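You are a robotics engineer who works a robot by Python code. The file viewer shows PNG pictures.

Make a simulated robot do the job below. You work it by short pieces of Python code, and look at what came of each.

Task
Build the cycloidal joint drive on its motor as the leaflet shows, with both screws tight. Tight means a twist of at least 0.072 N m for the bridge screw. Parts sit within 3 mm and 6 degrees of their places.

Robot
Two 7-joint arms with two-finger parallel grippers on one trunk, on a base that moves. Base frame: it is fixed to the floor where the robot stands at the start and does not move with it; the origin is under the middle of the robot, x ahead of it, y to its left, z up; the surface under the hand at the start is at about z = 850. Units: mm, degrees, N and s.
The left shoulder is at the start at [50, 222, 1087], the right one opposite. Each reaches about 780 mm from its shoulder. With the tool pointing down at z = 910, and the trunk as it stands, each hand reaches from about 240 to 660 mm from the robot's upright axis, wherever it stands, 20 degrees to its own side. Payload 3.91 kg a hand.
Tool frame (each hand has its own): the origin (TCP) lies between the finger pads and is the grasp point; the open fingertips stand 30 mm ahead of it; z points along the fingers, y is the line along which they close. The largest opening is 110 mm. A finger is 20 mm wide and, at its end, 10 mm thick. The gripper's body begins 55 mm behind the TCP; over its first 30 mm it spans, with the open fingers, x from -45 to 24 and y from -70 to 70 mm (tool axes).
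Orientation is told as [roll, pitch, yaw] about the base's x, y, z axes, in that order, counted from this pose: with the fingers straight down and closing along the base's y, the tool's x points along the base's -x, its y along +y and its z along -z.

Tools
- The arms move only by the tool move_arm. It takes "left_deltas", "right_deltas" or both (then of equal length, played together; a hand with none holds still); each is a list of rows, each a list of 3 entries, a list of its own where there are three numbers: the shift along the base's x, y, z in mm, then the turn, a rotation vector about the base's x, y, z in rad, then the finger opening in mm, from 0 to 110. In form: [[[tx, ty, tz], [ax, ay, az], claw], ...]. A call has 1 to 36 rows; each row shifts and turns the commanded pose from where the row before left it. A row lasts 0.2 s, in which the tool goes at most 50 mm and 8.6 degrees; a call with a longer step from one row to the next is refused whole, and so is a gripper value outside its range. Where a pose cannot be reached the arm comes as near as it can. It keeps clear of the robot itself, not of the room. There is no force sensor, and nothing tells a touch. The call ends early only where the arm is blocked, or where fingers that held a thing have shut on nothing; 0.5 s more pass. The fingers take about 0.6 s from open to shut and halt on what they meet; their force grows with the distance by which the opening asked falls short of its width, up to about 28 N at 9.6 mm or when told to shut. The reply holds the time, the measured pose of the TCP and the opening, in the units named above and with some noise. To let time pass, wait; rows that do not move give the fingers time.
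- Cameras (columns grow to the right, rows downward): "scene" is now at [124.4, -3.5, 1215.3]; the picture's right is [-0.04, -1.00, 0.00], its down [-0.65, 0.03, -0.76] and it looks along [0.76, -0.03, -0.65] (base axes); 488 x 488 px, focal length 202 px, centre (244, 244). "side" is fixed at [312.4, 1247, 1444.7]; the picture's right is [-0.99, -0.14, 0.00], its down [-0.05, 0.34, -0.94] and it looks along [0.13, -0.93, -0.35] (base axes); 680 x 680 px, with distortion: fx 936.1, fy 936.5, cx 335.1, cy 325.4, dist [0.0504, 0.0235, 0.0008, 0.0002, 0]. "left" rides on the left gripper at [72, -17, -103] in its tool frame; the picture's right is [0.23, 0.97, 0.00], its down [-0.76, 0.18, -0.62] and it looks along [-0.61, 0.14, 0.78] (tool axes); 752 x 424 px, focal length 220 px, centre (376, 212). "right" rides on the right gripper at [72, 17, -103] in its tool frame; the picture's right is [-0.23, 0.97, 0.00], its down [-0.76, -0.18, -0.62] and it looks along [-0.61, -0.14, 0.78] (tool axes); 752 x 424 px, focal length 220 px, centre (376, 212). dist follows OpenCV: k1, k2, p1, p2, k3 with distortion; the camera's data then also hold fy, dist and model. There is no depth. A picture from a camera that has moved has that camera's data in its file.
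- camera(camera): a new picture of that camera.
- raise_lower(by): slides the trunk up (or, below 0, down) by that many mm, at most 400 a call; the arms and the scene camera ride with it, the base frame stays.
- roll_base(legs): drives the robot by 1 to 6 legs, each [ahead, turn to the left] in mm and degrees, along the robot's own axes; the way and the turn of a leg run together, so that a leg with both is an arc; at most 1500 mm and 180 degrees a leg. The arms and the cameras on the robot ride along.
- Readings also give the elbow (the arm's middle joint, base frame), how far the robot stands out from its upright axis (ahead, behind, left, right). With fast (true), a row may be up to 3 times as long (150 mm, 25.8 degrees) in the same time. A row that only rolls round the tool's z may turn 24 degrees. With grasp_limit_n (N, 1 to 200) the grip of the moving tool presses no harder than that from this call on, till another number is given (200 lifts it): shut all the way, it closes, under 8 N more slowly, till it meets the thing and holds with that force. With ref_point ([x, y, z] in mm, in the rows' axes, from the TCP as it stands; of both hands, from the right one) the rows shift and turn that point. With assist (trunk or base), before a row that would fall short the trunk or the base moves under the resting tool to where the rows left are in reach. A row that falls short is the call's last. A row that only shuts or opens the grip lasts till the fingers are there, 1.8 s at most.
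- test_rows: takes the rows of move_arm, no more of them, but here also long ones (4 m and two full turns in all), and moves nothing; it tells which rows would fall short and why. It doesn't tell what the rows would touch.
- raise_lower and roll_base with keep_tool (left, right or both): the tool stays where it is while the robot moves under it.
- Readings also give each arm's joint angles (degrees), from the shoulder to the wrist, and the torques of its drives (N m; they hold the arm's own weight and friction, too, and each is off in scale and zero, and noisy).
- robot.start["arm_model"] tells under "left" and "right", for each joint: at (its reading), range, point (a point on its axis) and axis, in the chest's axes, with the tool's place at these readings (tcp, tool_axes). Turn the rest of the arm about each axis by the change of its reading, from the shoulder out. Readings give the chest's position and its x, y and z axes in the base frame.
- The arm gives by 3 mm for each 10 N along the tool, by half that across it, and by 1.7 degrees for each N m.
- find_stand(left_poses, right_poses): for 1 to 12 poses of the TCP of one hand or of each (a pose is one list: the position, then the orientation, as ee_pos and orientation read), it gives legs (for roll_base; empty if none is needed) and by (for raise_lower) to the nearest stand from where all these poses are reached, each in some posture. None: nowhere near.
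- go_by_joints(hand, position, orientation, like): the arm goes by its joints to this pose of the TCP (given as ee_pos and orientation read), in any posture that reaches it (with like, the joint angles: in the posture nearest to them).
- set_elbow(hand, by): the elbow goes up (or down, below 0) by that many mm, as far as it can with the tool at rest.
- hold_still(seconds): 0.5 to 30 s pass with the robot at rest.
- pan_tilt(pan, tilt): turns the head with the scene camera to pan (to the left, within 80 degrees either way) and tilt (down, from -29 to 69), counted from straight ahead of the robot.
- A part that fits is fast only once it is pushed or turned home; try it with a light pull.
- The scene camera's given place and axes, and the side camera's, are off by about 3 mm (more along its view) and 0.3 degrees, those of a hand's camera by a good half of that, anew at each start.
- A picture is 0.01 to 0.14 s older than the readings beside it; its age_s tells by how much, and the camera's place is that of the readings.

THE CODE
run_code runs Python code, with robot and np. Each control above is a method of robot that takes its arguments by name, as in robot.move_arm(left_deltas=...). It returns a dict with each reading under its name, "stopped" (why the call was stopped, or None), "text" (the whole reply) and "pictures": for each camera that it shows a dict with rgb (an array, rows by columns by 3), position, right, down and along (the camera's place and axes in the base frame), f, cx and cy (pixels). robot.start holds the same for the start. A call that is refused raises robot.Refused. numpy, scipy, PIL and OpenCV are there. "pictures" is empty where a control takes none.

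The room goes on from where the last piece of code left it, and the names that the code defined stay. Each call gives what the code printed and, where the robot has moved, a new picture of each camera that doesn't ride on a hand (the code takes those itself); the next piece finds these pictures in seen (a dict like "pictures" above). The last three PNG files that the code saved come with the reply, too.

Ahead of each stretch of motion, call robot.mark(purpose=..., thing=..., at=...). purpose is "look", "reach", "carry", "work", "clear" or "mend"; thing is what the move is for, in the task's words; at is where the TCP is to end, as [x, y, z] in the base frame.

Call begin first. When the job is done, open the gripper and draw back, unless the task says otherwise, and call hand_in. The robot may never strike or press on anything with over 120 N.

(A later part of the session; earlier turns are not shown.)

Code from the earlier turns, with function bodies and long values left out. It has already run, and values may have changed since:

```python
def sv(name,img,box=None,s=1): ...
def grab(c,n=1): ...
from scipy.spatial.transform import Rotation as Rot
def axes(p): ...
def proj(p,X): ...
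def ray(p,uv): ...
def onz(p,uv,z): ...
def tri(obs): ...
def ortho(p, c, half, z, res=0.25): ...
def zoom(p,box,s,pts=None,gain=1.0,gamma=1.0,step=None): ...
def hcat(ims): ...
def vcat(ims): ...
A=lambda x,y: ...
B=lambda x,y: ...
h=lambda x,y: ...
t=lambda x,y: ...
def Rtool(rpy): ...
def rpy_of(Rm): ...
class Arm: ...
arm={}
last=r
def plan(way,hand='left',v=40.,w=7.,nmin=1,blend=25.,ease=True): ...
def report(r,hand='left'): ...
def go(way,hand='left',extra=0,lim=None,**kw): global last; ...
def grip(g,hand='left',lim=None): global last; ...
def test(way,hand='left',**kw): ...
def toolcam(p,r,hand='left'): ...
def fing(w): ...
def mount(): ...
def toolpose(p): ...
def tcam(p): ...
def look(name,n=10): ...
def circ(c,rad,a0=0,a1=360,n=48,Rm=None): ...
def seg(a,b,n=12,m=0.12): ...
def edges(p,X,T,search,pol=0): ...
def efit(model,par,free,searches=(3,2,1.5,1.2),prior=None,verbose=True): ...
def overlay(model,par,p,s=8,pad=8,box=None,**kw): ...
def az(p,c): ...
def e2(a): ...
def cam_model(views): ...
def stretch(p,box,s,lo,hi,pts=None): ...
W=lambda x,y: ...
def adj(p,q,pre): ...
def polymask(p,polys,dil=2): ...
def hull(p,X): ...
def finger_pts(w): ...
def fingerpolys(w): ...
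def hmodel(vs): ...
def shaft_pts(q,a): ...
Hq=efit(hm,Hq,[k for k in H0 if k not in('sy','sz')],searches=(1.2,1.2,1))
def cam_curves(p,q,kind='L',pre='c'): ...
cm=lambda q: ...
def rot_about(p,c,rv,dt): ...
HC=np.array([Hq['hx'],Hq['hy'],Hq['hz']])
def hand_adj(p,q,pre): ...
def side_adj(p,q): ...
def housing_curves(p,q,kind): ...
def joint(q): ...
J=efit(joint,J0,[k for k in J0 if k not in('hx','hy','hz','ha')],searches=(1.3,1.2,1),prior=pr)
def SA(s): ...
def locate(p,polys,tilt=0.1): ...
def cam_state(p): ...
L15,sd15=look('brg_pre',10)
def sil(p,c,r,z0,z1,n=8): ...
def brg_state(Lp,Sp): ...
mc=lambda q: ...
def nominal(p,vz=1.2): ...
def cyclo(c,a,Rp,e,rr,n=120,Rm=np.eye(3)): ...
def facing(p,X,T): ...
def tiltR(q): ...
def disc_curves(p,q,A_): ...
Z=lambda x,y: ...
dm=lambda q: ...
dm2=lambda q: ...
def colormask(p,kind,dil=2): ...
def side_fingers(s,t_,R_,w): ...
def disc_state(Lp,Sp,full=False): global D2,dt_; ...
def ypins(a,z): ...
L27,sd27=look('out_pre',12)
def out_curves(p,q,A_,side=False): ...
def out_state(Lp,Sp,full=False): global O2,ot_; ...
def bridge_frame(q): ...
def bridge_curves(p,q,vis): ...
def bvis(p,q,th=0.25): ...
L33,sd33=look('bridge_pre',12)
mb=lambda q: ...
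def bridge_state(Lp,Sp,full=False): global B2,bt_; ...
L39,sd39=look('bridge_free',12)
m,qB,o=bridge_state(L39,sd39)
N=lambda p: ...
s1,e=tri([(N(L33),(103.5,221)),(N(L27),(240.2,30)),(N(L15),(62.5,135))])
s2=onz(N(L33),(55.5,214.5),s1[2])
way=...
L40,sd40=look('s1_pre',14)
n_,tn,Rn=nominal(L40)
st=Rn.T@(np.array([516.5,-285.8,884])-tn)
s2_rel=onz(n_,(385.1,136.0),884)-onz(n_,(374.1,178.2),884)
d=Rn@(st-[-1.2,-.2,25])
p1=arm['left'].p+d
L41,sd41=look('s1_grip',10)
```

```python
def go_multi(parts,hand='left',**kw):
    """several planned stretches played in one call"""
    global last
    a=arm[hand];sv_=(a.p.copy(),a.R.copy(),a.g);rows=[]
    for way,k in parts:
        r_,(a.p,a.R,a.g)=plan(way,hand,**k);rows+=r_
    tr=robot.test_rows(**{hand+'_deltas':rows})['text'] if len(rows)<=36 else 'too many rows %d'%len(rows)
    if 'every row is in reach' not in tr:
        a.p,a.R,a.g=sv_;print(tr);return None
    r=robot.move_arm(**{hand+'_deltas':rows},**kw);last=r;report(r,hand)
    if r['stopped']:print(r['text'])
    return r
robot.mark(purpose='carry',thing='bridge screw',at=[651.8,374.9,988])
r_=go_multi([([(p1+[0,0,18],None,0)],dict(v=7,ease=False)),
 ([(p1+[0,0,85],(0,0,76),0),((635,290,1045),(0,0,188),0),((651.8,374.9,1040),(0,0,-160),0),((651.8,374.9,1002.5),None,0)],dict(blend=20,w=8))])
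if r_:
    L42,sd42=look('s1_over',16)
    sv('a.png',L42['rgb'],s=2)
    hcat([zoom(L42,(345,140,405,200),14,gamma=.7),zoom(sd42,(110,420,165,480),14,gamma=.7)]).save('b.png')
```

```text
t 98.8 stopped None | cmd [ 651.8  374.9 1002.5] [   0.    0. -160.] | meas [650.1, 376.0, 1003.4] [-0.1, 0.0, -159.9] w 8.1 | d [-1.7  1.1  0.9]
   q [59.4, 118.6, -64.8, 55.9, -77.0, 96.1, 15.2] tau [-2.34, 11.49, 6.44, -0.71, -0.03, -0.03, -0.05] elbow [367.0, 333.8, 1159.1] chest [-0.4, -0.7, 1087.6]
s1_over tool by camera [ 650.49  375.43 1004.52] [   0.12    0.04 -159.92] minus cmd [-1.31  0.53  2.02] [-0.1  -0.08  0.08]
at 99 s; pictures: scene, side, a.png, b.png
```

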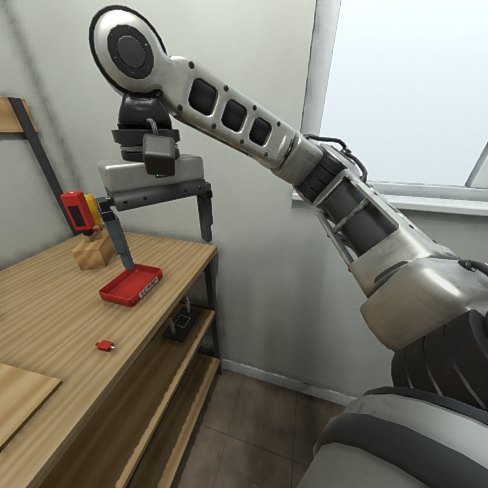

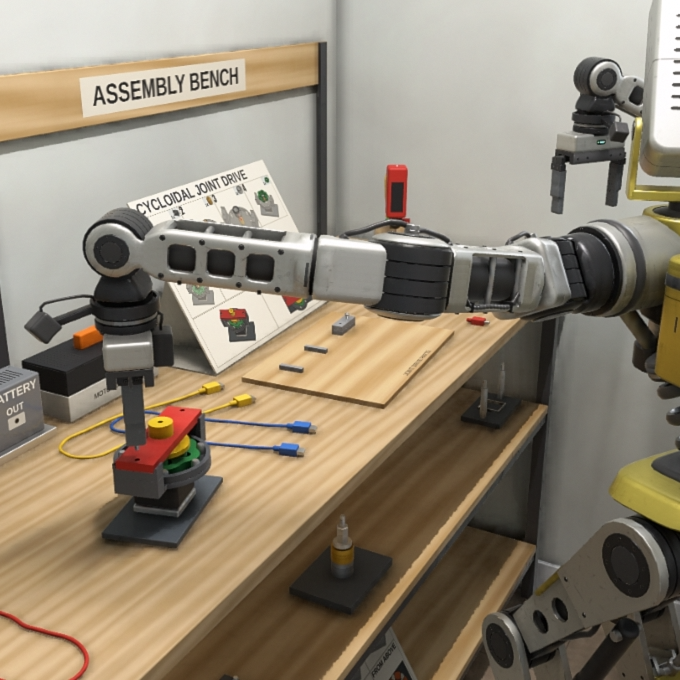

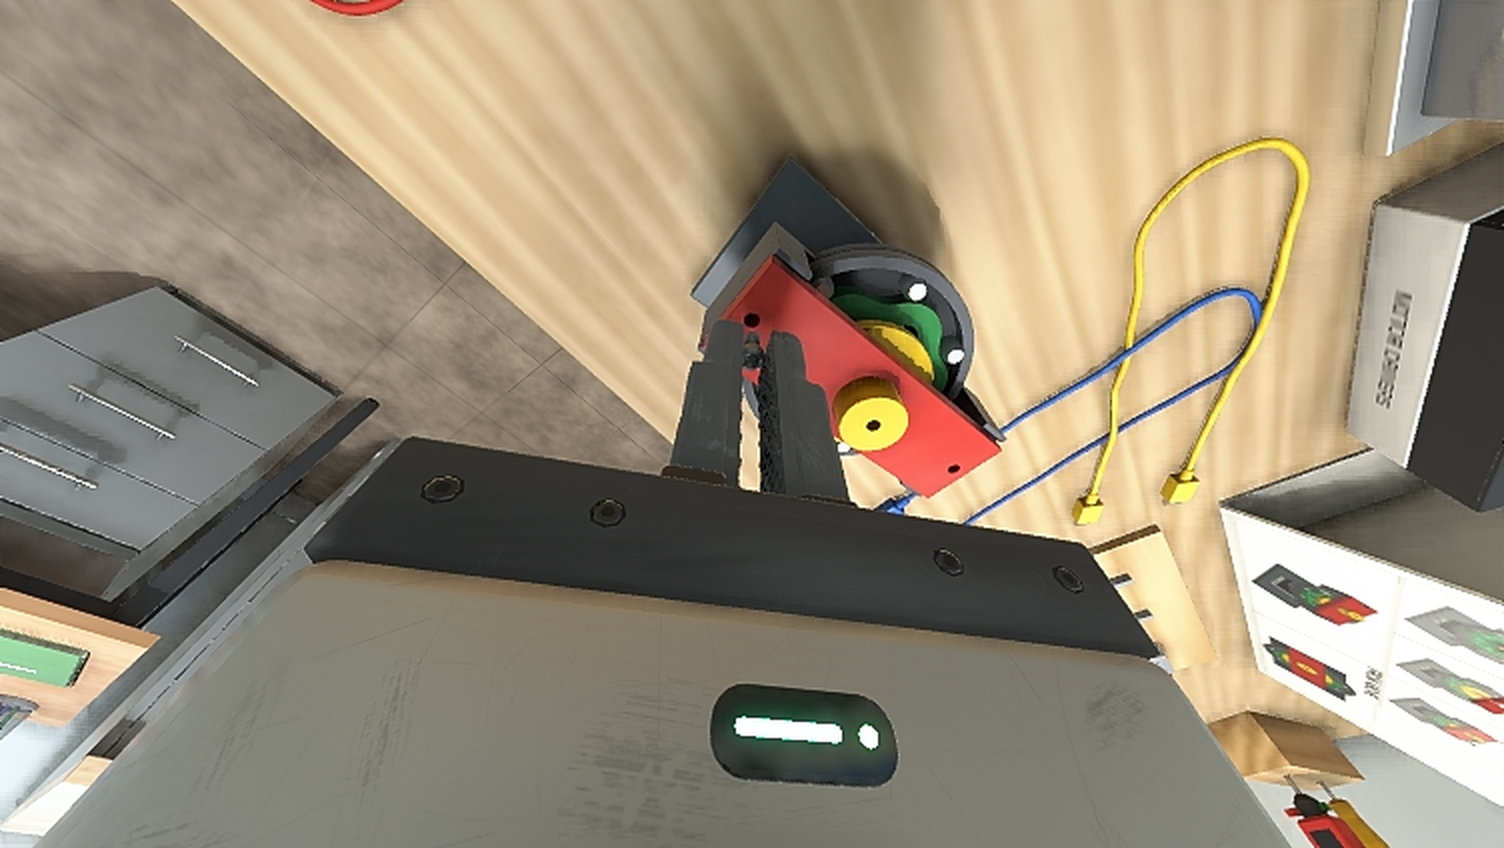

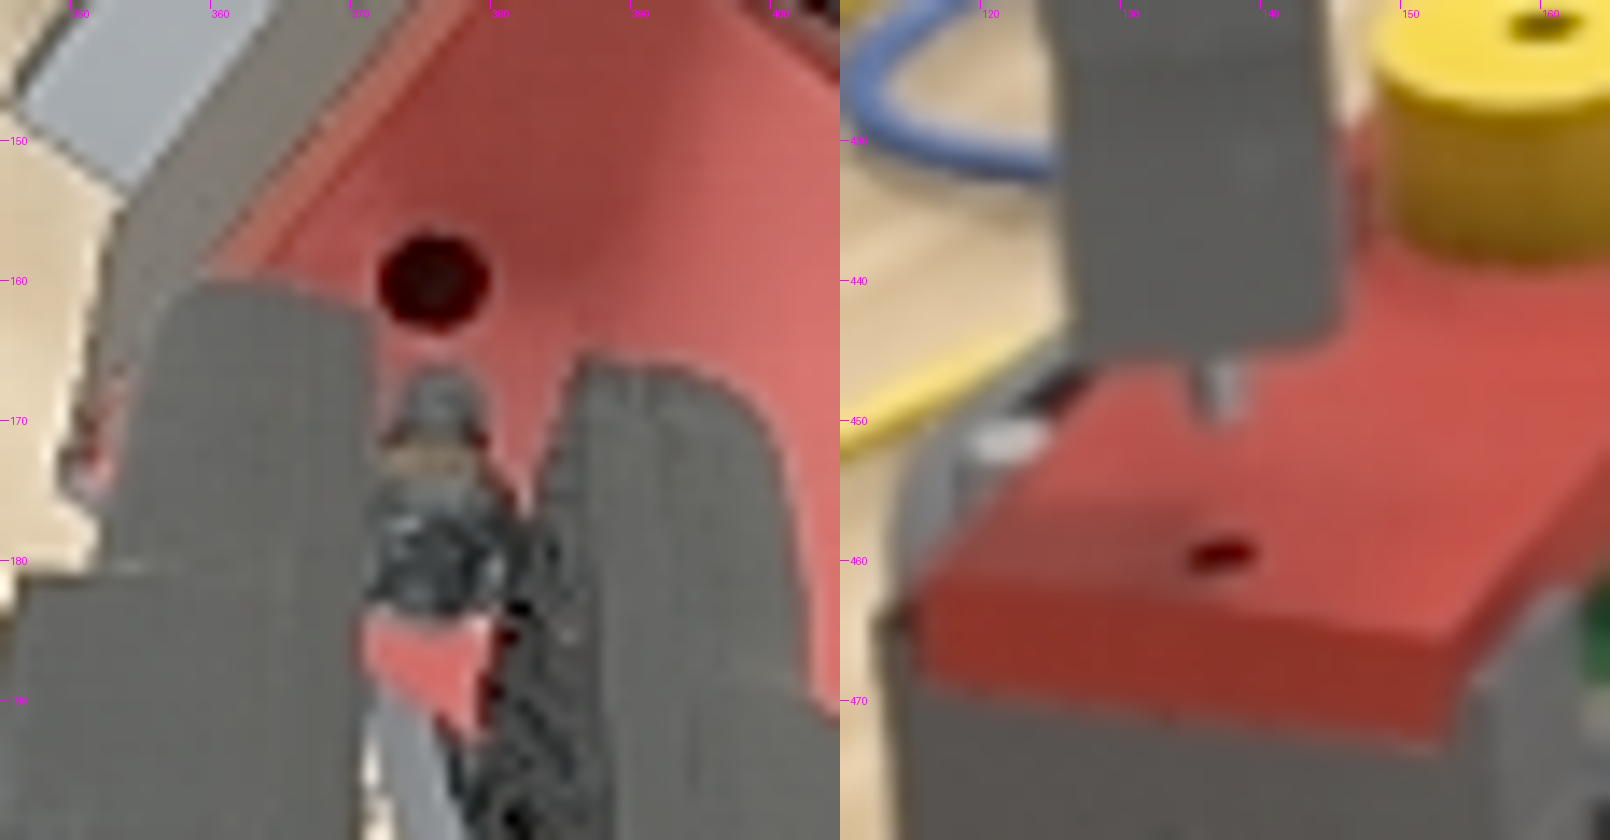

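```python
s40=SA(sd40)
qB2=efit(lambda q:bridge_curves(s40,q,[0]),dict(qB,pitch=0,roll=0),['x','z','a'],searches=(1.2,1))
QB=dict(qB,x=645.12,y=312.0,z=951.05,pitch=0,roll=0,a=84.52)
def asm_polys(n_):
    Rm,c=bridge_frame(QB)
    return [hull(n_,[c+Rm@[sx*73,sy*22.5,z] for sx in(-1,1) for sy in(-1,1) for z in(0,-10)]),proj(n_,circ((HC[0],HC[1],940),33)[0])]+[hull(n_,[c+Rm@[s*x,sy*27,z] for x in(56,73) for sy in(-1,1) for z in(-4,-30)]) for s in(-1,1)]
def locate2(p,polys,tilt=0.1):
    n_=nominal(p)[0]
    pm=polymask(p,polys+asm_polys(n_));hub=hull(n_,np.r_[circ((HC[0],HC[1],951),14.5)[0],circ((HC[0],HC[1],967),14)[0]])
    pb_=polymask(p,polys+[hub])
    q0=dict(vx=0,vy=0,vz=1.2,va=-.03,vb=0,vc=-.15,ma=J['ma'],mb=J['mb'])
    m=lambda q:housing_curves(hand_adj(pm,q,'v')[0],Hq,'L')+bridge_curves(hand_adj(pb_,q,'v')[0],QB,[])
    q=efit(m,q0,['v'+k for k in 'xyzabc'],searches=(3,2,1.5,1.2),prior=dict(va=tilt,vb=tilt))
    o,t_,R_=hand_adj(p,q,'v');print('tool in housing frame',t_,rpy_of(R_),'minus cmd',t_-arm['left'].p)
    return o,t_,R_
HOLE={s:np.array([QB['x'],QB['y'],QB['z']])+s*64.1*e2(84.52) for s in(1,-1)}
scrpoly=[[(370,165),(383,165),(383,186),(370,186)]]
o,t_,R_=locate2(L42,fingerpolys(8.1)+scrpoly)
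s=SA(sd42)
def shank(q):
    c=np.array([q['x'],q['y'],q['z']]);out=[]
    for p in(o,s):
        A_=az(p,c);out.append((p,*circ(c,q['r']-.3,A_-50,A_+50,8)));out+=sil(p,c,q['r'],c[2]+.7,c[2]+4.5,6)
    return out
X,e=tri([(o,(376.4,168.7)),(s,(137,449.6))]);print(X,e)
q=efit(shank,dict(x=X[0],y=X[1],z=X[2],r=2.4),list('xyzr'),searches=(1.2,1))
tip=np.array([q['x'],q['y'],q['z']]);tip_t=R_.T@(tip-t_)
print('tip-hole',tip-HOLE[1],'tip in tool',tip_t)
print('hole seen',tri([(o,(376.0,160.1)),(s,(137.2,459.6))]),HOLE[1])
print('head',R_.T@(onz(o,(375.6,179.0),t_[2]-25.5)-t_))
hcat([overlay(shank,q,L42,20,gamma=.7),overlay(shank,q,sd42,20,gamma=.7),zoom(L42,(600,350,705,424),8)]).save('a.png')
```

```text
n 175 rms 0.21 x=645.03(0.05) z=951.06(0.04) a=84.48(0.06)
n 183 rms 0.22 vx=1.42(0.12) vy=0.60(0.07) vz=0.64(0.23) va=-0.02(0.08) vb=0.27(0.08) vc=-0.26(0.04)
tool in housing frame [ 651.91  376.03 1005.16] [   0.05   -0.22 -160.17] minus cmd [0.11 1.13 2.66]
[650.93 375.29 963.22] [array([-0. , -0.2]), array([ 0.1, -0.1])]
n 40 rms 0.12 x=651.08(0.03) y=375.34(0.04) z=963.25(0.06) r=2.29(0.02)
tip-hole [-0.17 -0.46 12.2 ] tip in tool [-0.86  0.33 41.91]
hole seen (array([651.46, 375.98, 951.24]), [array([0., 0.]), array([-0.,  0.])]) [651.24 375.81 951.05]
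head [-0.4  -0.38 25.5 ]
at 99 s; pictures: a.png
```

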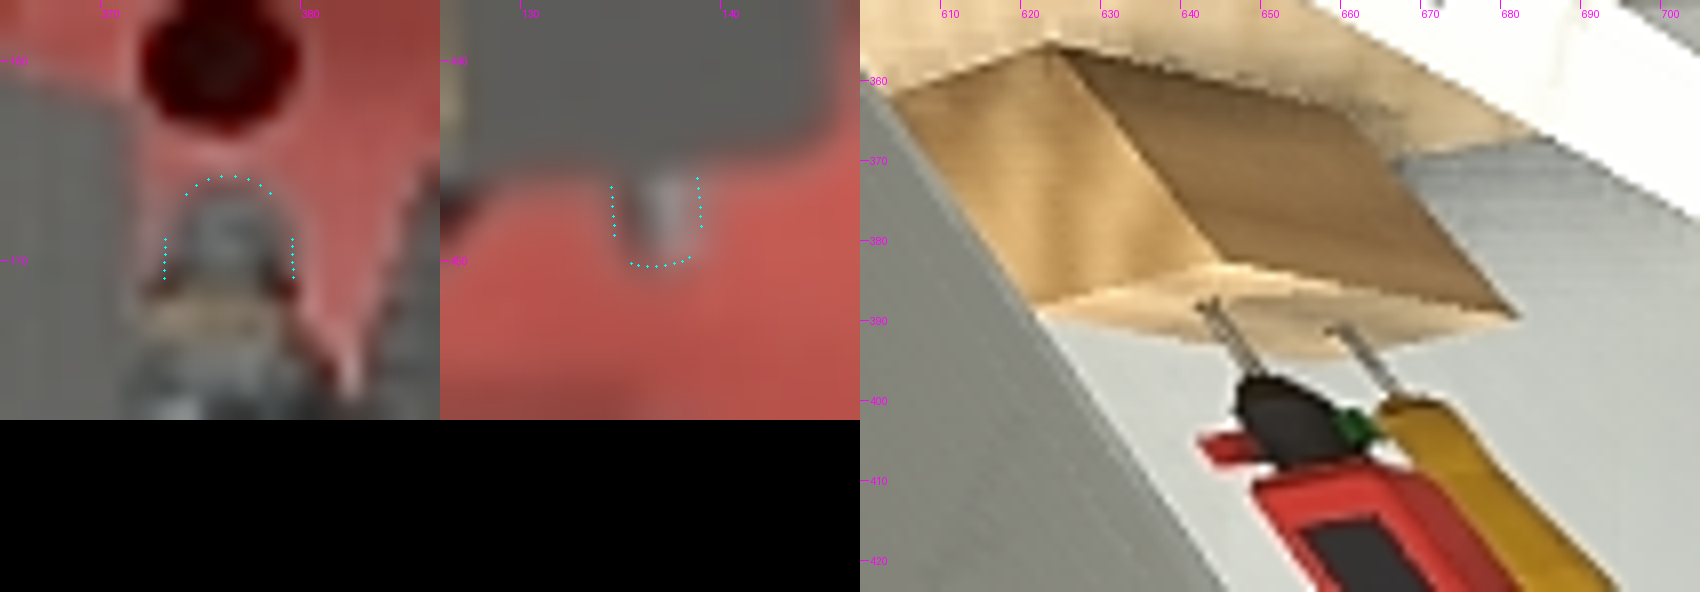

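```python
robot.mark(purpose='work',thing='bridge screw',at=[652.1,375.4,981])
go([((652.1,375.4,992),None,0)],v=5)
L43,sd43=look('s1_low',10)
o,t_,R_=locate2(L43,fingerpolys(8.1)+[[(370,158),(383,158),(383,186),(370,186)]])
err=HOLE[1]+[.1,.1,0]-(t_+R_@tip_t);print('err',err)
ims=[zoom(L43,(360,150,392,190),14,gamma=.7),zoom(sd43,(122,440,154,475),14,gamma=.7)]
if np.linalg.norm(err[:2])<0.9:
    p_=arm['left'].p+[.8*err[0],.8*err[1],0]
    go([(p_-[0,0,.6],None,0),(p_-[0,0,7],None,0)],v=2.5,blend=.3)
    L44,sd44=look('s1_in',8)
    o,t_,R_=locate2(L44,fingerpolys(8.1)+[[(370,158),(383,158),(383,186),(370,186)]])
    print(t_+R_@tip_t-HOLE[1])
    ims+=[zoom(L44,(360,150,392,190),14,gamma=.7),zoom(sd44,(122,440,154,475),14,gamma=.7)]
hcat(ims).save('a.png')
```

```text
t 100.1 stopped None | cmd [652.1 375.4 992. ] [   0.    0. -160.] | meas [650.2, 377.1, 993.7] [-0.1, -0.1, -160.0] w 8.1 | d [-1.9  1.7  1.7]
   q [60.4, 118.4, -67.1, 56.2, -76.6, 94.6, 15.2] tau [-2.04, 11.06, 6.45, -0.91, -0.07, -0.12, -0.06] elbow [365.2, 332.3, 1157.1] chest [-0.3, -0.7, 1087.6]
s1_low tool by camera [651.97 375.92 993.64] [   0.08   -0.06 -160.1 ] minus cmd [-0.13  0.52  1.64] [-0.1   0.03 -0.1 ]
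n 174 rms 0.23 vx=0.75(0.15) vy=0.81(0.09) vz=0.50(0.39) va=-0.20(0.14) vb=0.12(0.08) vc=-0.10(0.05)
tool in housing frame [652.72 376.73 994.14] [   0.23   -0.24 -160.2 ] minus cmd [0.62 1.33 2.14]
err [-0.57 -0.01 -1.18]
t 101.2 stopped None | cmd [651.64 375.4  985.  ] [   0.    0. -160.] | meas [650.2, 375.6, 987.8] [0.0, 0.0, -160.0] w 8.1 | d [-1.44  0.2   2.8 ]
   q [61.1, 118.5, -68.6, 56.8, -76.4, 93.6, 15.4] tau [-2.01, 10.82, 6.35, -0.82, -0.03, -0.12, -0.02] elbow [365.3, 338.6, 1155.6] chest [-0.3, -0.7, 1087.6]
s1_in tool by camera [651.11 375.86 987.45] [   0.12    0.01 -159.96] minus cmd [-0.53  0.47  2.45] [-0.11 -0.05  0.04]
n 166 rms 0.21 vx=1.79(0.10) vy=0.87(0.08) vz=0.62(0.22) va=-0.09(0.08) vb=0.19(0.08) vc=-0.24(0.04)
tool in housing frame [652.9  376.73 988.08] [   0.14   -0.2  -160.2 ] minus cmd [1.26 1.34 3.08]
[ 0.86  0.18 -4.88]
at 101 s; pictures: scene, side, a.png
```

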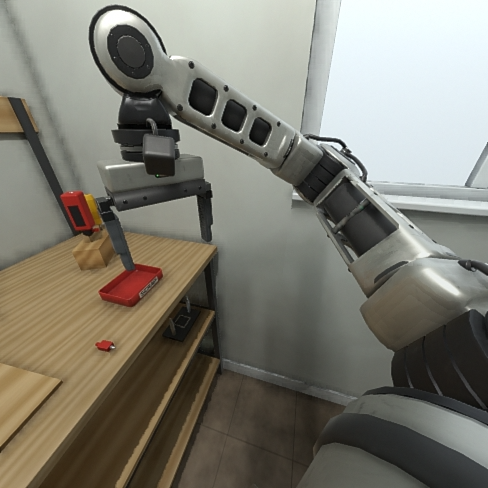

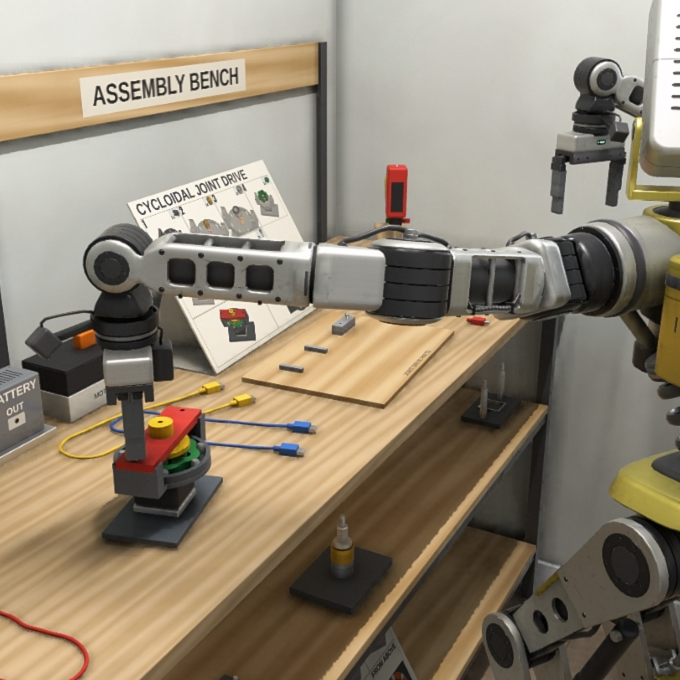

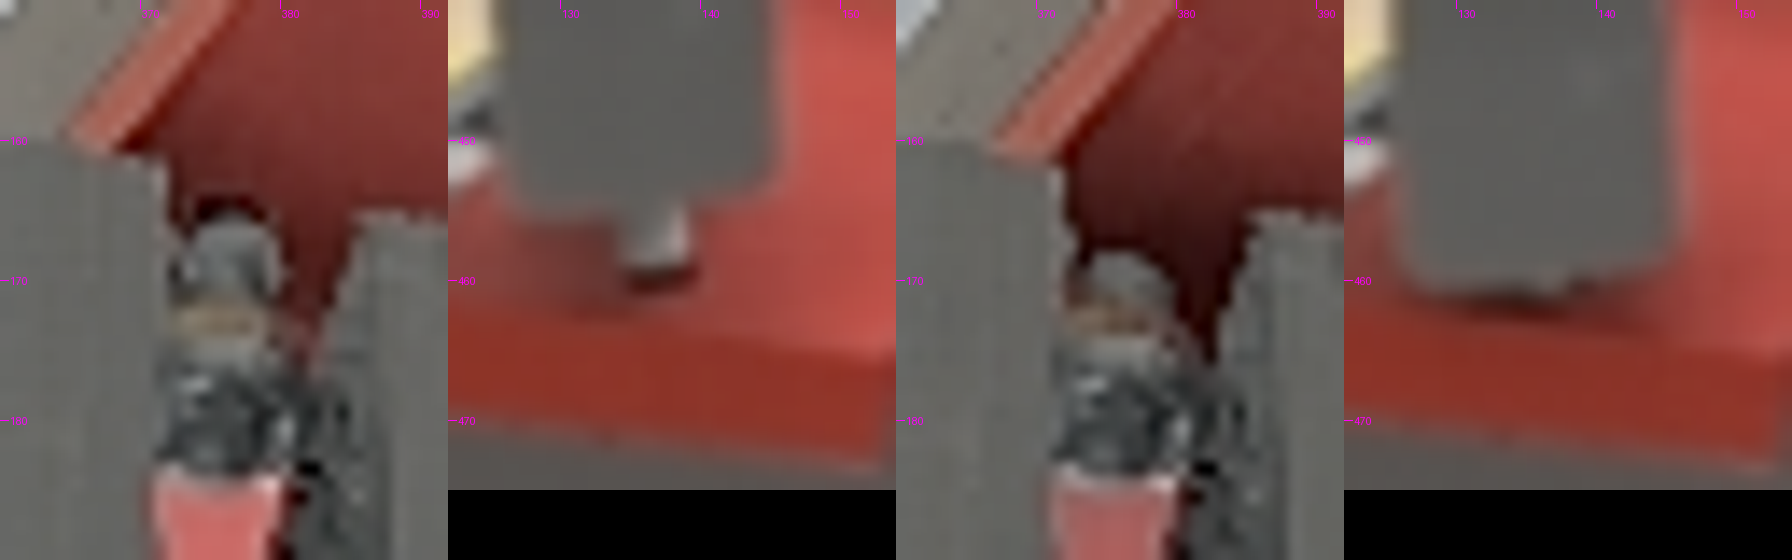

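```python
go([((651.35,375.35,979.8),None,0)],v=2.5)
L45,sd45=look('s1_mouth',10)
o,t_,R_=locate2(L45,fingerpolys(8.1)+[[(370,158),(383,158),(383,186),(370,186)]])
print(t_+R_@tip_t-HOLE[1])
hcat([zoom(L45,(355,150,397,195),14,gamma=.7),zoom(sd45,(117,435,159,480),14,gamma=.7)]).save('a.png')
```

```text
t 102.3 stopped None | cmd [651.35 375.35 979.8 ] [   0.    0. -160.] | meas [651.1, 375.2, 981.8] [-0.1, -0.1, -160.0] w 8.1 | d [-0.25 -0.15  2.  ]
   q [61.6, 118.4, -69.7, 57.2, -76.2, 92.9, 15.5] tau [-2.21, 10.65, 5.95, -0.71, -0.01, -0.14, 0.01] elbow [364.3, 333.5, 1151.5] chest [-0.4, -0.8, 1087.6]
s1_mouth tool by camera [651.04 376.78 981.97] [   0.07   -0.09 -160.05] minus cmd [-0.31  1.43  2.17] [-0.1   0.06 -0.05]
n 157 rms 0.24 vx=1.54(0.11) vy=-0.38(0.09) vz=0.87(0.24) va=-0.07(0.09) vb=0.15(0.09) vc=-0.18(0.05)
tool in housing frame [652.58 376.41 982.84] [   0.08   -0.26 -160.23] minus cmd [1.23 1.06 3.04]
[  0.48  -0.12 -10.12]
at 102 s; pictures: scene, side, a.png
```

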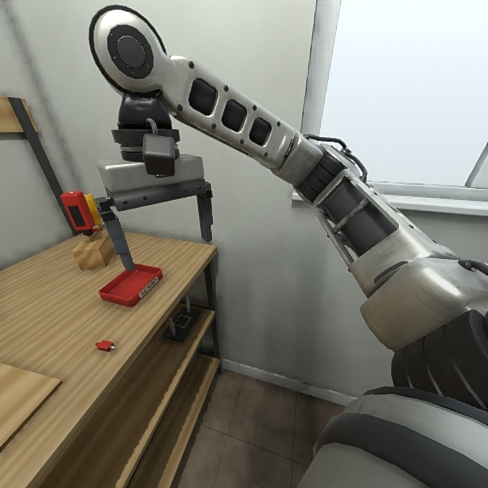

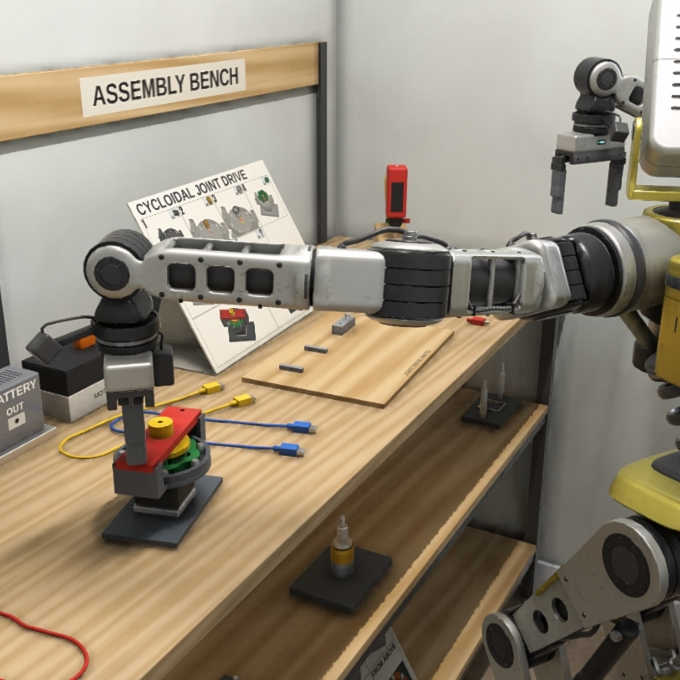

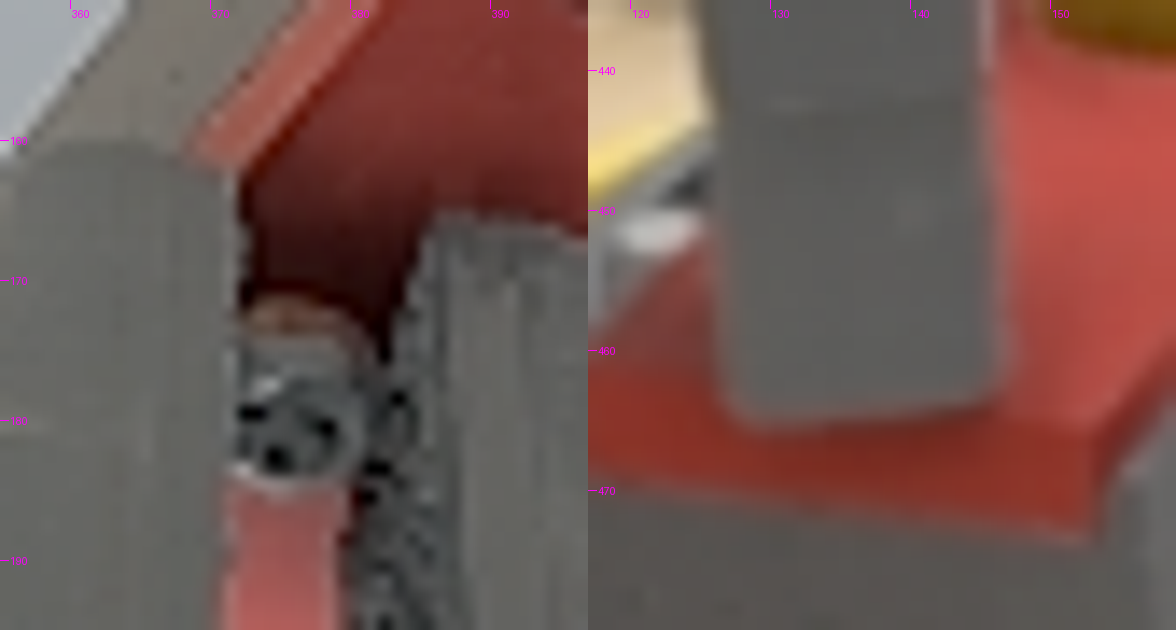

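```python
def twist(deg,dz=0,hand='left',step=22.5,g=None):
    global last
    a=arm[hand];n=int(np.ceil(abs(deg)/step));ax=a.R[:,2];g=a.g if g is None else g   # positive = clockwise seen from above
    rows=([[[0,0,dz],[0,0,0],g]] if dz else [])+[[[0,0,0],(ax*np.radians(deg/n)).tolist(),g]]*n
    r=robot.move_arm(**{hand+'_deltas':rows});a.p=a.p+[0,0,dz];a.R=Rot.from_rotvec(ax*np.radians(deg)).as_matrix()@a.R;a.g=g
    last=r;report(r,hand)
    if r['stopped']:print(r['text'])
twist(180,-0.5)
L46,sd46=look('s1_twist',8)
o,t_,R_=locate2(L46,fingerpolys(8.1)+[[(370,158),(383,158),(383,186),(370,186)]])
robot.mark(purpose='clear',thing='bridge screw',at=[651.4,375.4,979.3])
grip(26)
L47,sd47=look('s1_free',12)
o,t_,R_=locate2(L47,fingerpolys(26)+[[(366,158),(386,158),(386,188),(366,188)]])
pts=np.r_[circ(HOLE[1]+[0,0,4],4.3,n=24)[0],circ(HOLE[1]+[0,0,7],4.3,n=24)[0]]
hcat([zoom(L46,(355,150,397,195),14,gamma=.7),zoom(L47,(355,150,397,195),14,proj(o,pts),gamma=.7),zoom(sd47,(117,435,159,480),14,gamma=.7)]).save('a.png')
```

```text
t 104.7 stopped None | cmd [651.35 375.35 979.3 ] [ 0.  0. 20.] | meas [650.9, 375.2, 981.4] [-0.3, -0.2, 19.8] w 8.1 | d [-0.45 -0.15  2.1 ]
   q [70.7, 117.2, -69.6, 57.6, -84.1, 97.0, -163.8] tau [-2.55, 7.62, 5.28, 0.23, -0.12, 0.01, -0.08] elbow [367.1, 339.5, 1132.1] chest [-0.5, -0.9, 1087.4]
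s1_twist tool by camera [649.88 376.49 981.48] [-0.28 -0.1  19.82] minus cmd [-1.47  1.14  2.18] [-0.23 -0.19 -0.18]
n 205 rms 0.25 vx=0.31(0.07) vy=-0.30(0.08) vz=1.28(0.13) va=-0.01(0.08) vb=0.03(0.04) vc=-0.14(0.04)
tool in housing frame [650.19 376.19 982.76] [-0.27 -0.07 19.68] minus cmd [-1.16  0.84  3.46]
t 105.2 stopped None | cmd [651.35 375.35 979.3 ] [ 0.  0. 20.] | meas [650.1, 376.9, 981.8] [-0.2, -0.2, 19.8] w 25.8 | d [-1.25  1.55  2.5 ]
   q [70.8, 117.3, -69.7, 57.7, -84.0, 96.9, -163.8] tau [-3.39, 7.32, 6.34, 0.14, -0.01, -0.01, 0.03] elbow [367.1, 339.5, 1132.1] chest [-0.4, -0.8, 1087.3]
s1_free tool by camera [649.89 376.53 981.02] [-0.26 -0.13 19.71] minus cmd [-1.46  1.18  1.72] [-0.2  -0.21 -0.29]
n 202 rms 0.32 vx=0.65(0.10) vy=-0.32(0.11) vz=1.44(0.18) va=-0.04(0.11) vb=0.34(0.07) vc=-0.24(0.06)
tool in housing frame [650.54 376.2  982.46] [-0.18  0.21 19.47] minus cmd [-0.81  0.85  3.16]
at 105 s; pictures: scene, side, a.png
```

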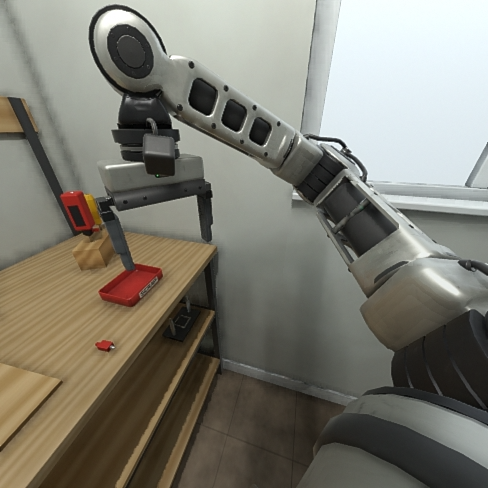

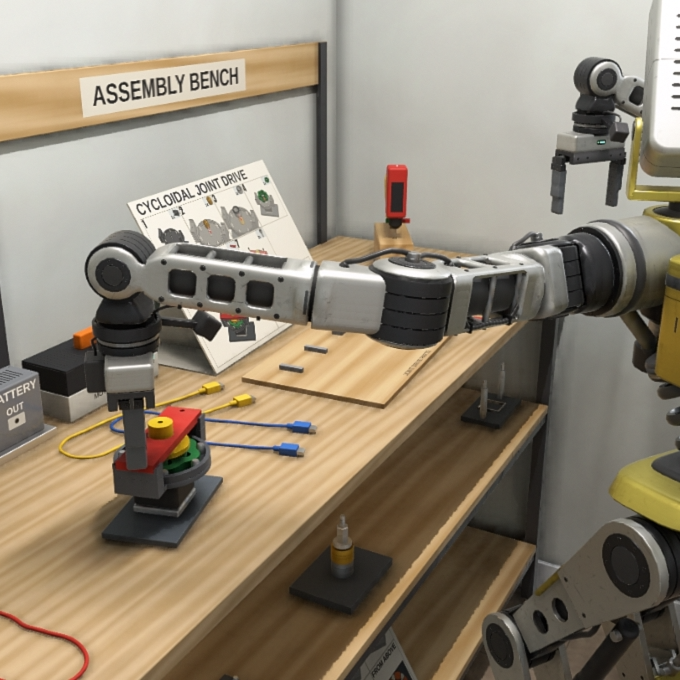

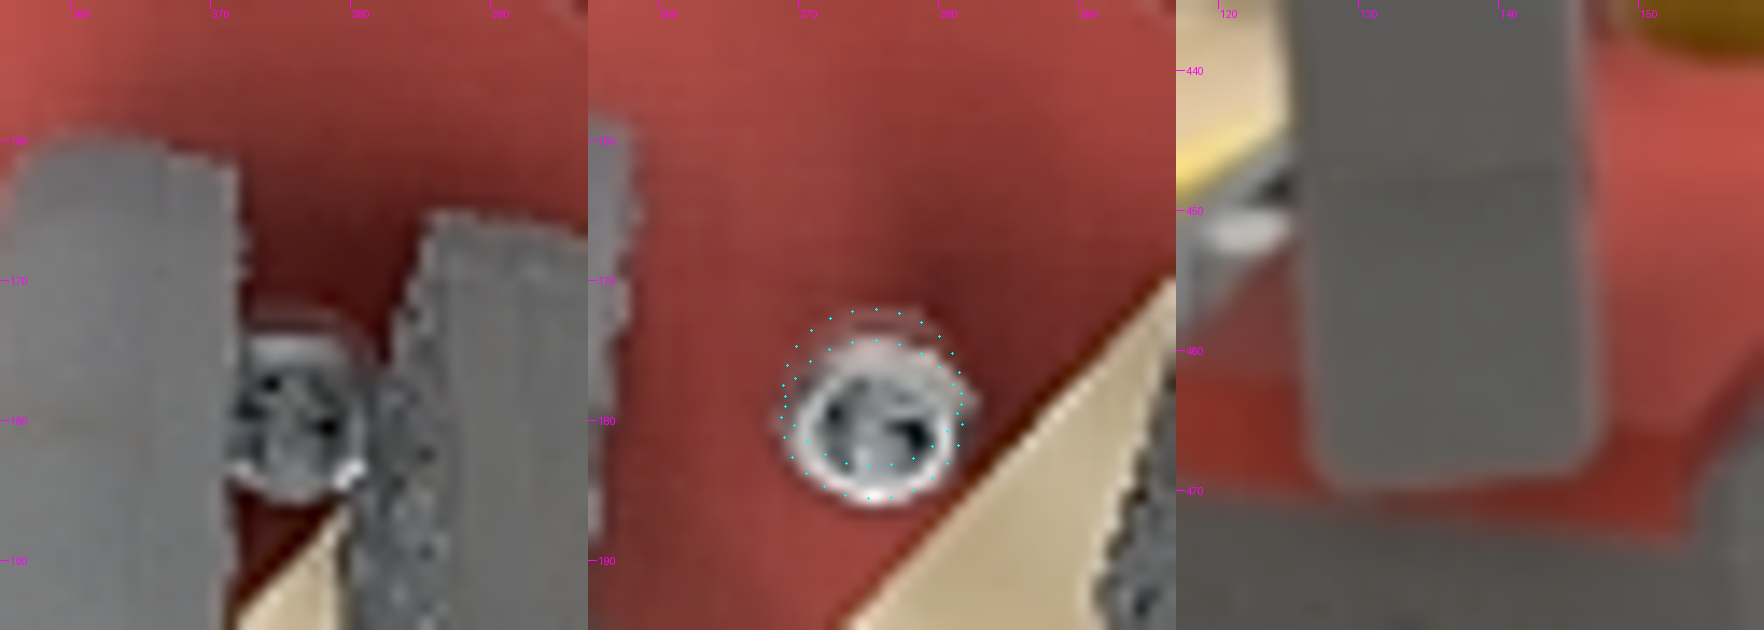

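```python
p2=p1+s2_rel
robot.mark(purpose='reach',thing='bridge screw',at=p2.tolist())
way=[((651.35,375.35,1035),(0,0,24),26),(p2+[12,60,95],(-0.2,0.2,73.3),20),(p2+[0,0,58],None,20),(p2+[0,0,4],None,20)]
test(way,blend=22)
go(way,blend=22)
L48,sd48=look('s2_pre',12)
n_,tn,Rn=nominal(L48)
def headm(p):
    def f(q):
        c=np.array([q['x'],q['y'],q['z']]);A_=az(p,c)
        return [(p,*circ(c,q['r'],A_+85,A_+275,24))]
    return f
qh1=efit(headm(nominal(L40)[0]),dict(x=516.5,y=-285.8,z=884,r=4.6),list('xyr'),searches=(1.5,1))
zoom(L48,(345,145,405,205),14,proj(n_,circ(np.array([516.5,-285.8,884])+s2_rel,4.8,n=24)[0])).save('a.png')
zoom(sd48,(105,400,220,490),9,gamma=.8).save('b.png')
```

```text
23 every row is in reach
t 110.3 stopped None | cmd [ 510.2  -315.94  911.48] [-0.2  0.2 73.3] | meas [508.1, -315.4, 912.0] [-0.4, 0.2, 73.4] w 20.1 | d [-2.1   0.54  0.52]
   q [87.2, 34.5, -81.9, 69.9, -94.7, 95.1, -17.6] tau [16.63, 1.45, 7.49, 0.87, -0.11, -0.15, -0.03] elbow [484.7, -29.1, 1076.3] chest [-0.0, -0.8, 1087.8]
s2_pre tool by camera [ 508.71 -315.72  912.68] [-0.3   0.13 73.3 ] minus cmd [-1.49  0.21  1.2 ] [ 0.04 -0.11 -0.  ]
n 21 rms 0.23 x=516.44(0.06) y=-286.34(0.16) r=4.50(0.09)
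at 110 s; pictures: scene, side, a.png, b.png
```

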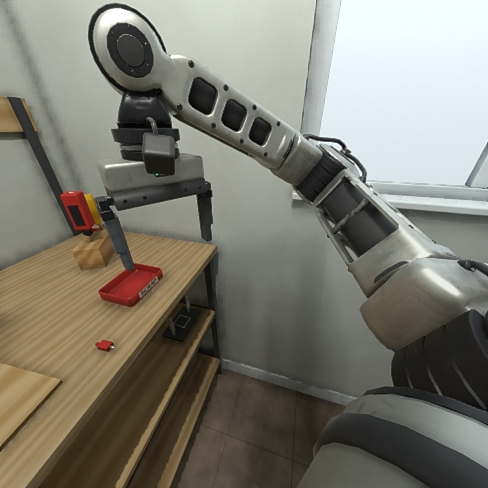

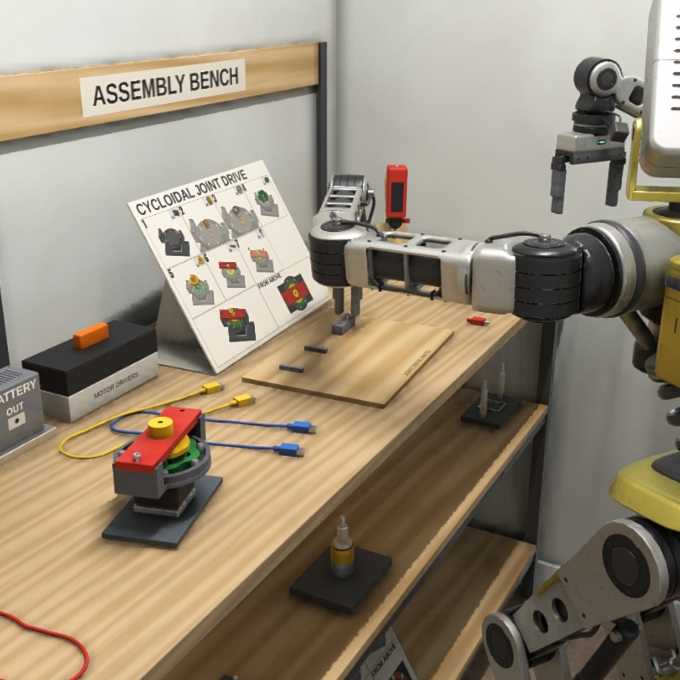

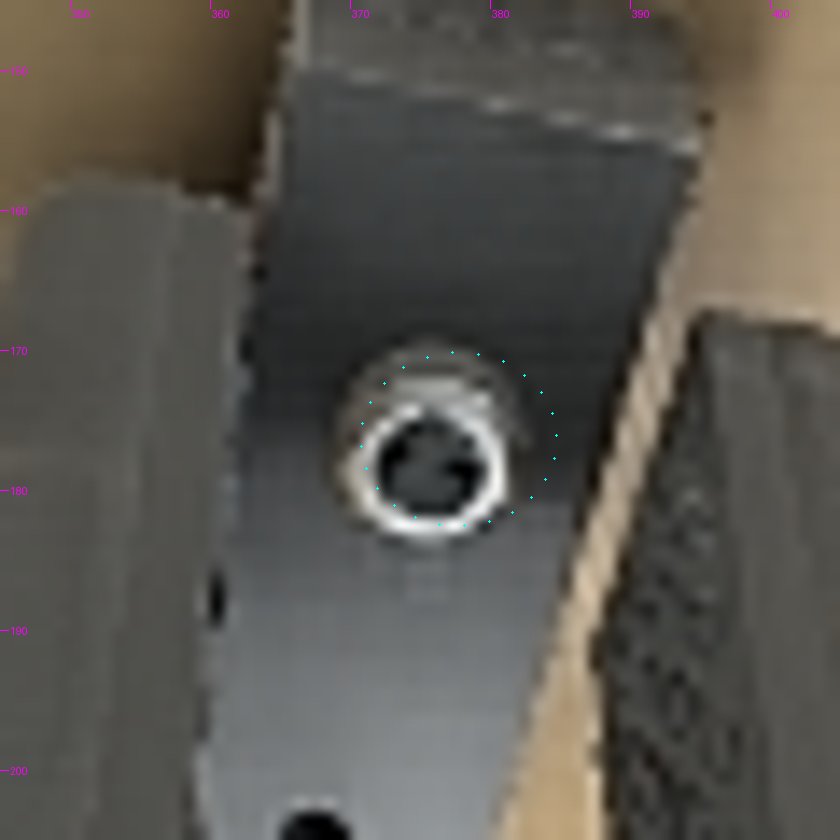

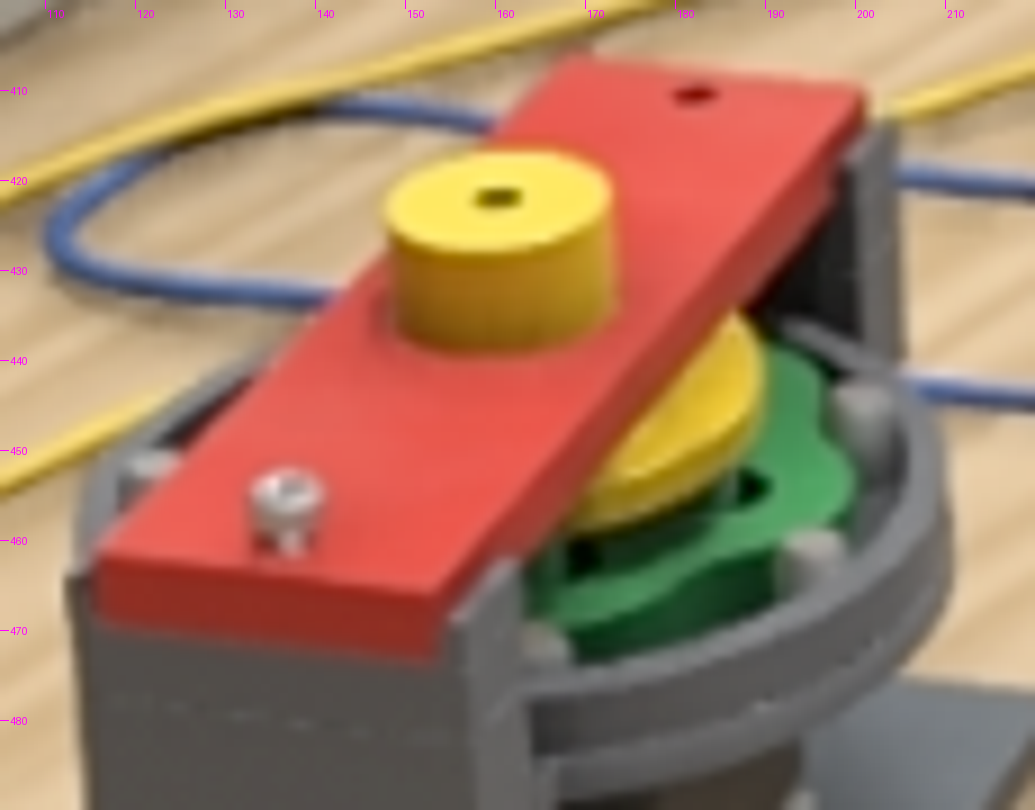

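```python
st=Rn.T@(onz(n_,(375.5,177.6),884)-tn);d=Rn@(st-[-1.2,-.2,st[2]-3.7]);print(st,d)
p2=arm['left'].p+d
go([(p2,None,16)],v=5)
grip(0)
L49,sd49=look('s2_grip',6)
if 7<last['left_gripper_width']<10:
    tg=HOLE[-1]+[0.1,-0.45,0]
    robot.mark(purpose='carry',thing='bridge screw',at=[tg[0],tg[1],980])
    r_=go_multi([([(p2+[0,0,14],None,0)],dict(v=7,ease=False)),
     ([(p2+[0,0,85],(0,0,76),0),((620,170,1040),(0,0,188),0),((tg[0],tg[1],1035),(0,0,-160),0),((tg[0],tg[1],996),None,0)],dict(blend=20,w=8))])
    if r_:
        L50,sd50=look('s2_over',16)
        o,t_,R_=locate2(L50,fingerpolys(8.1)+scrpoly+[proj(N(L50),circ(HOLE[1]+[0,0,4],8)[0])]);s=SA(sd50)
        X=t_+R_@[-1,0,42]
        q=efit(shank,dict(x=X[0],y=X[1],z=X[2],r=2.3),list('xyz'),searches=(1.5,1.2,1))
        tip=np.array([q['x'],q['y'],q['z']]);tip_t=R_.T@(tip-t_)
        print('tip-hole',tip-HOLE[-1],'tip in tool',tip_t)
        hcat([overlay(shank,q,L50,20,gamma=.7,box=(360,150,392,190)),overlay(shank,q,sd50,20,gamma=.7,box=(165,385,200,420))]).save('a.png')
```

```text
[-1.81 -0.13 29.87] [ 0.13  0.59 -3.7 ]
t 111.3 stopped None | cmd [ 510.33 -315.35  907.78] [-0.2  0.2 73.3] | meas [508.5, -315.4, 909.2] [-0.4, 0.3, 73.4] w 17.1 | d [-1.83 -0.05  1.42]
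   q [86.9, 34.8, -81.9, 70.3, -94.9, 94.8, -17.5] tau [15.93, 0.88, 7.1, 0.63, -0.16, -0.1, -0.1] elbow [484.7, -27.5, 1076.5] chest [-0.0, -0.7, 1087.8]
t 111.9 stopped None | cmd [ 510.33 -315.35  907.78] [-0.2  0.2 73.3] | meas [508.5, -315.4, 909.1] [-0.4, 0.3, 73.4] w 8.2 | d [-1.83 -0.05  1.32]
   q [86.9, 34.8, -81.9, 70.3, -94.9, 94.8, -17.5] tau [16.45, 0.59, 7.17, 1.01, -0.1, -0.08, -0.06] elbow [484.7, -27.5, 1076.5] chest [-0.0, -0.7, 1087.8]
s2_grip tool by camera [ 508.14 -313.73  908.98] [-0.4   0.11 73.34] minus cmd [-2.19  1.62  1.2 ] [ 0.03 -0.22  0.05]
t 117.0 stopped None | cmd [639.1  247.74 996.  ] [   0.    0. -160.] | meas [638.3, 248.4, 997.2] [-0.3, -0.1, -160.2] w 8.2 | d [-0.8   0.66  1.2 ]
   q [61.6, 118.7, -60.8, 82.2, -77.5, 95.7, 41.6] tau [-0.02, 10.14, 7.36, -1.06, -0.08, -0.11, -0.09] elbow [366.0, 335.7, 1156.7] chest [-0.8, -1.6, 1086.0]
s2_over tool by camera [638.63 246.12 997.19] [  -0.22   -0.09 -160.09] minus cmd [-0.47 -1.63  1.19] [ 0.18  0.16 -0.09]
n 193 rms 0.27 vx=0.83(0.11) vy=1.04(0.13) vz=0.47(0.16) va=0.01(0.10) vb=0.58(0.07) vc=-0.23(0.05)
tool in housing frame [639.46 247.16 997.66] [  -0.43   -0.64 -160.32] minus cmd [ 0.36 -0.58  1.66]
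n 38 rms 0.31 x=638.37(0.11) y=246.99(0.12) z=954.12(0.32)
tip-hole [-0.63 -1.2   3.07] tip in tool [-0.59  0.12 43.55]
at 117 s; pictures: scene, side, a.png
```

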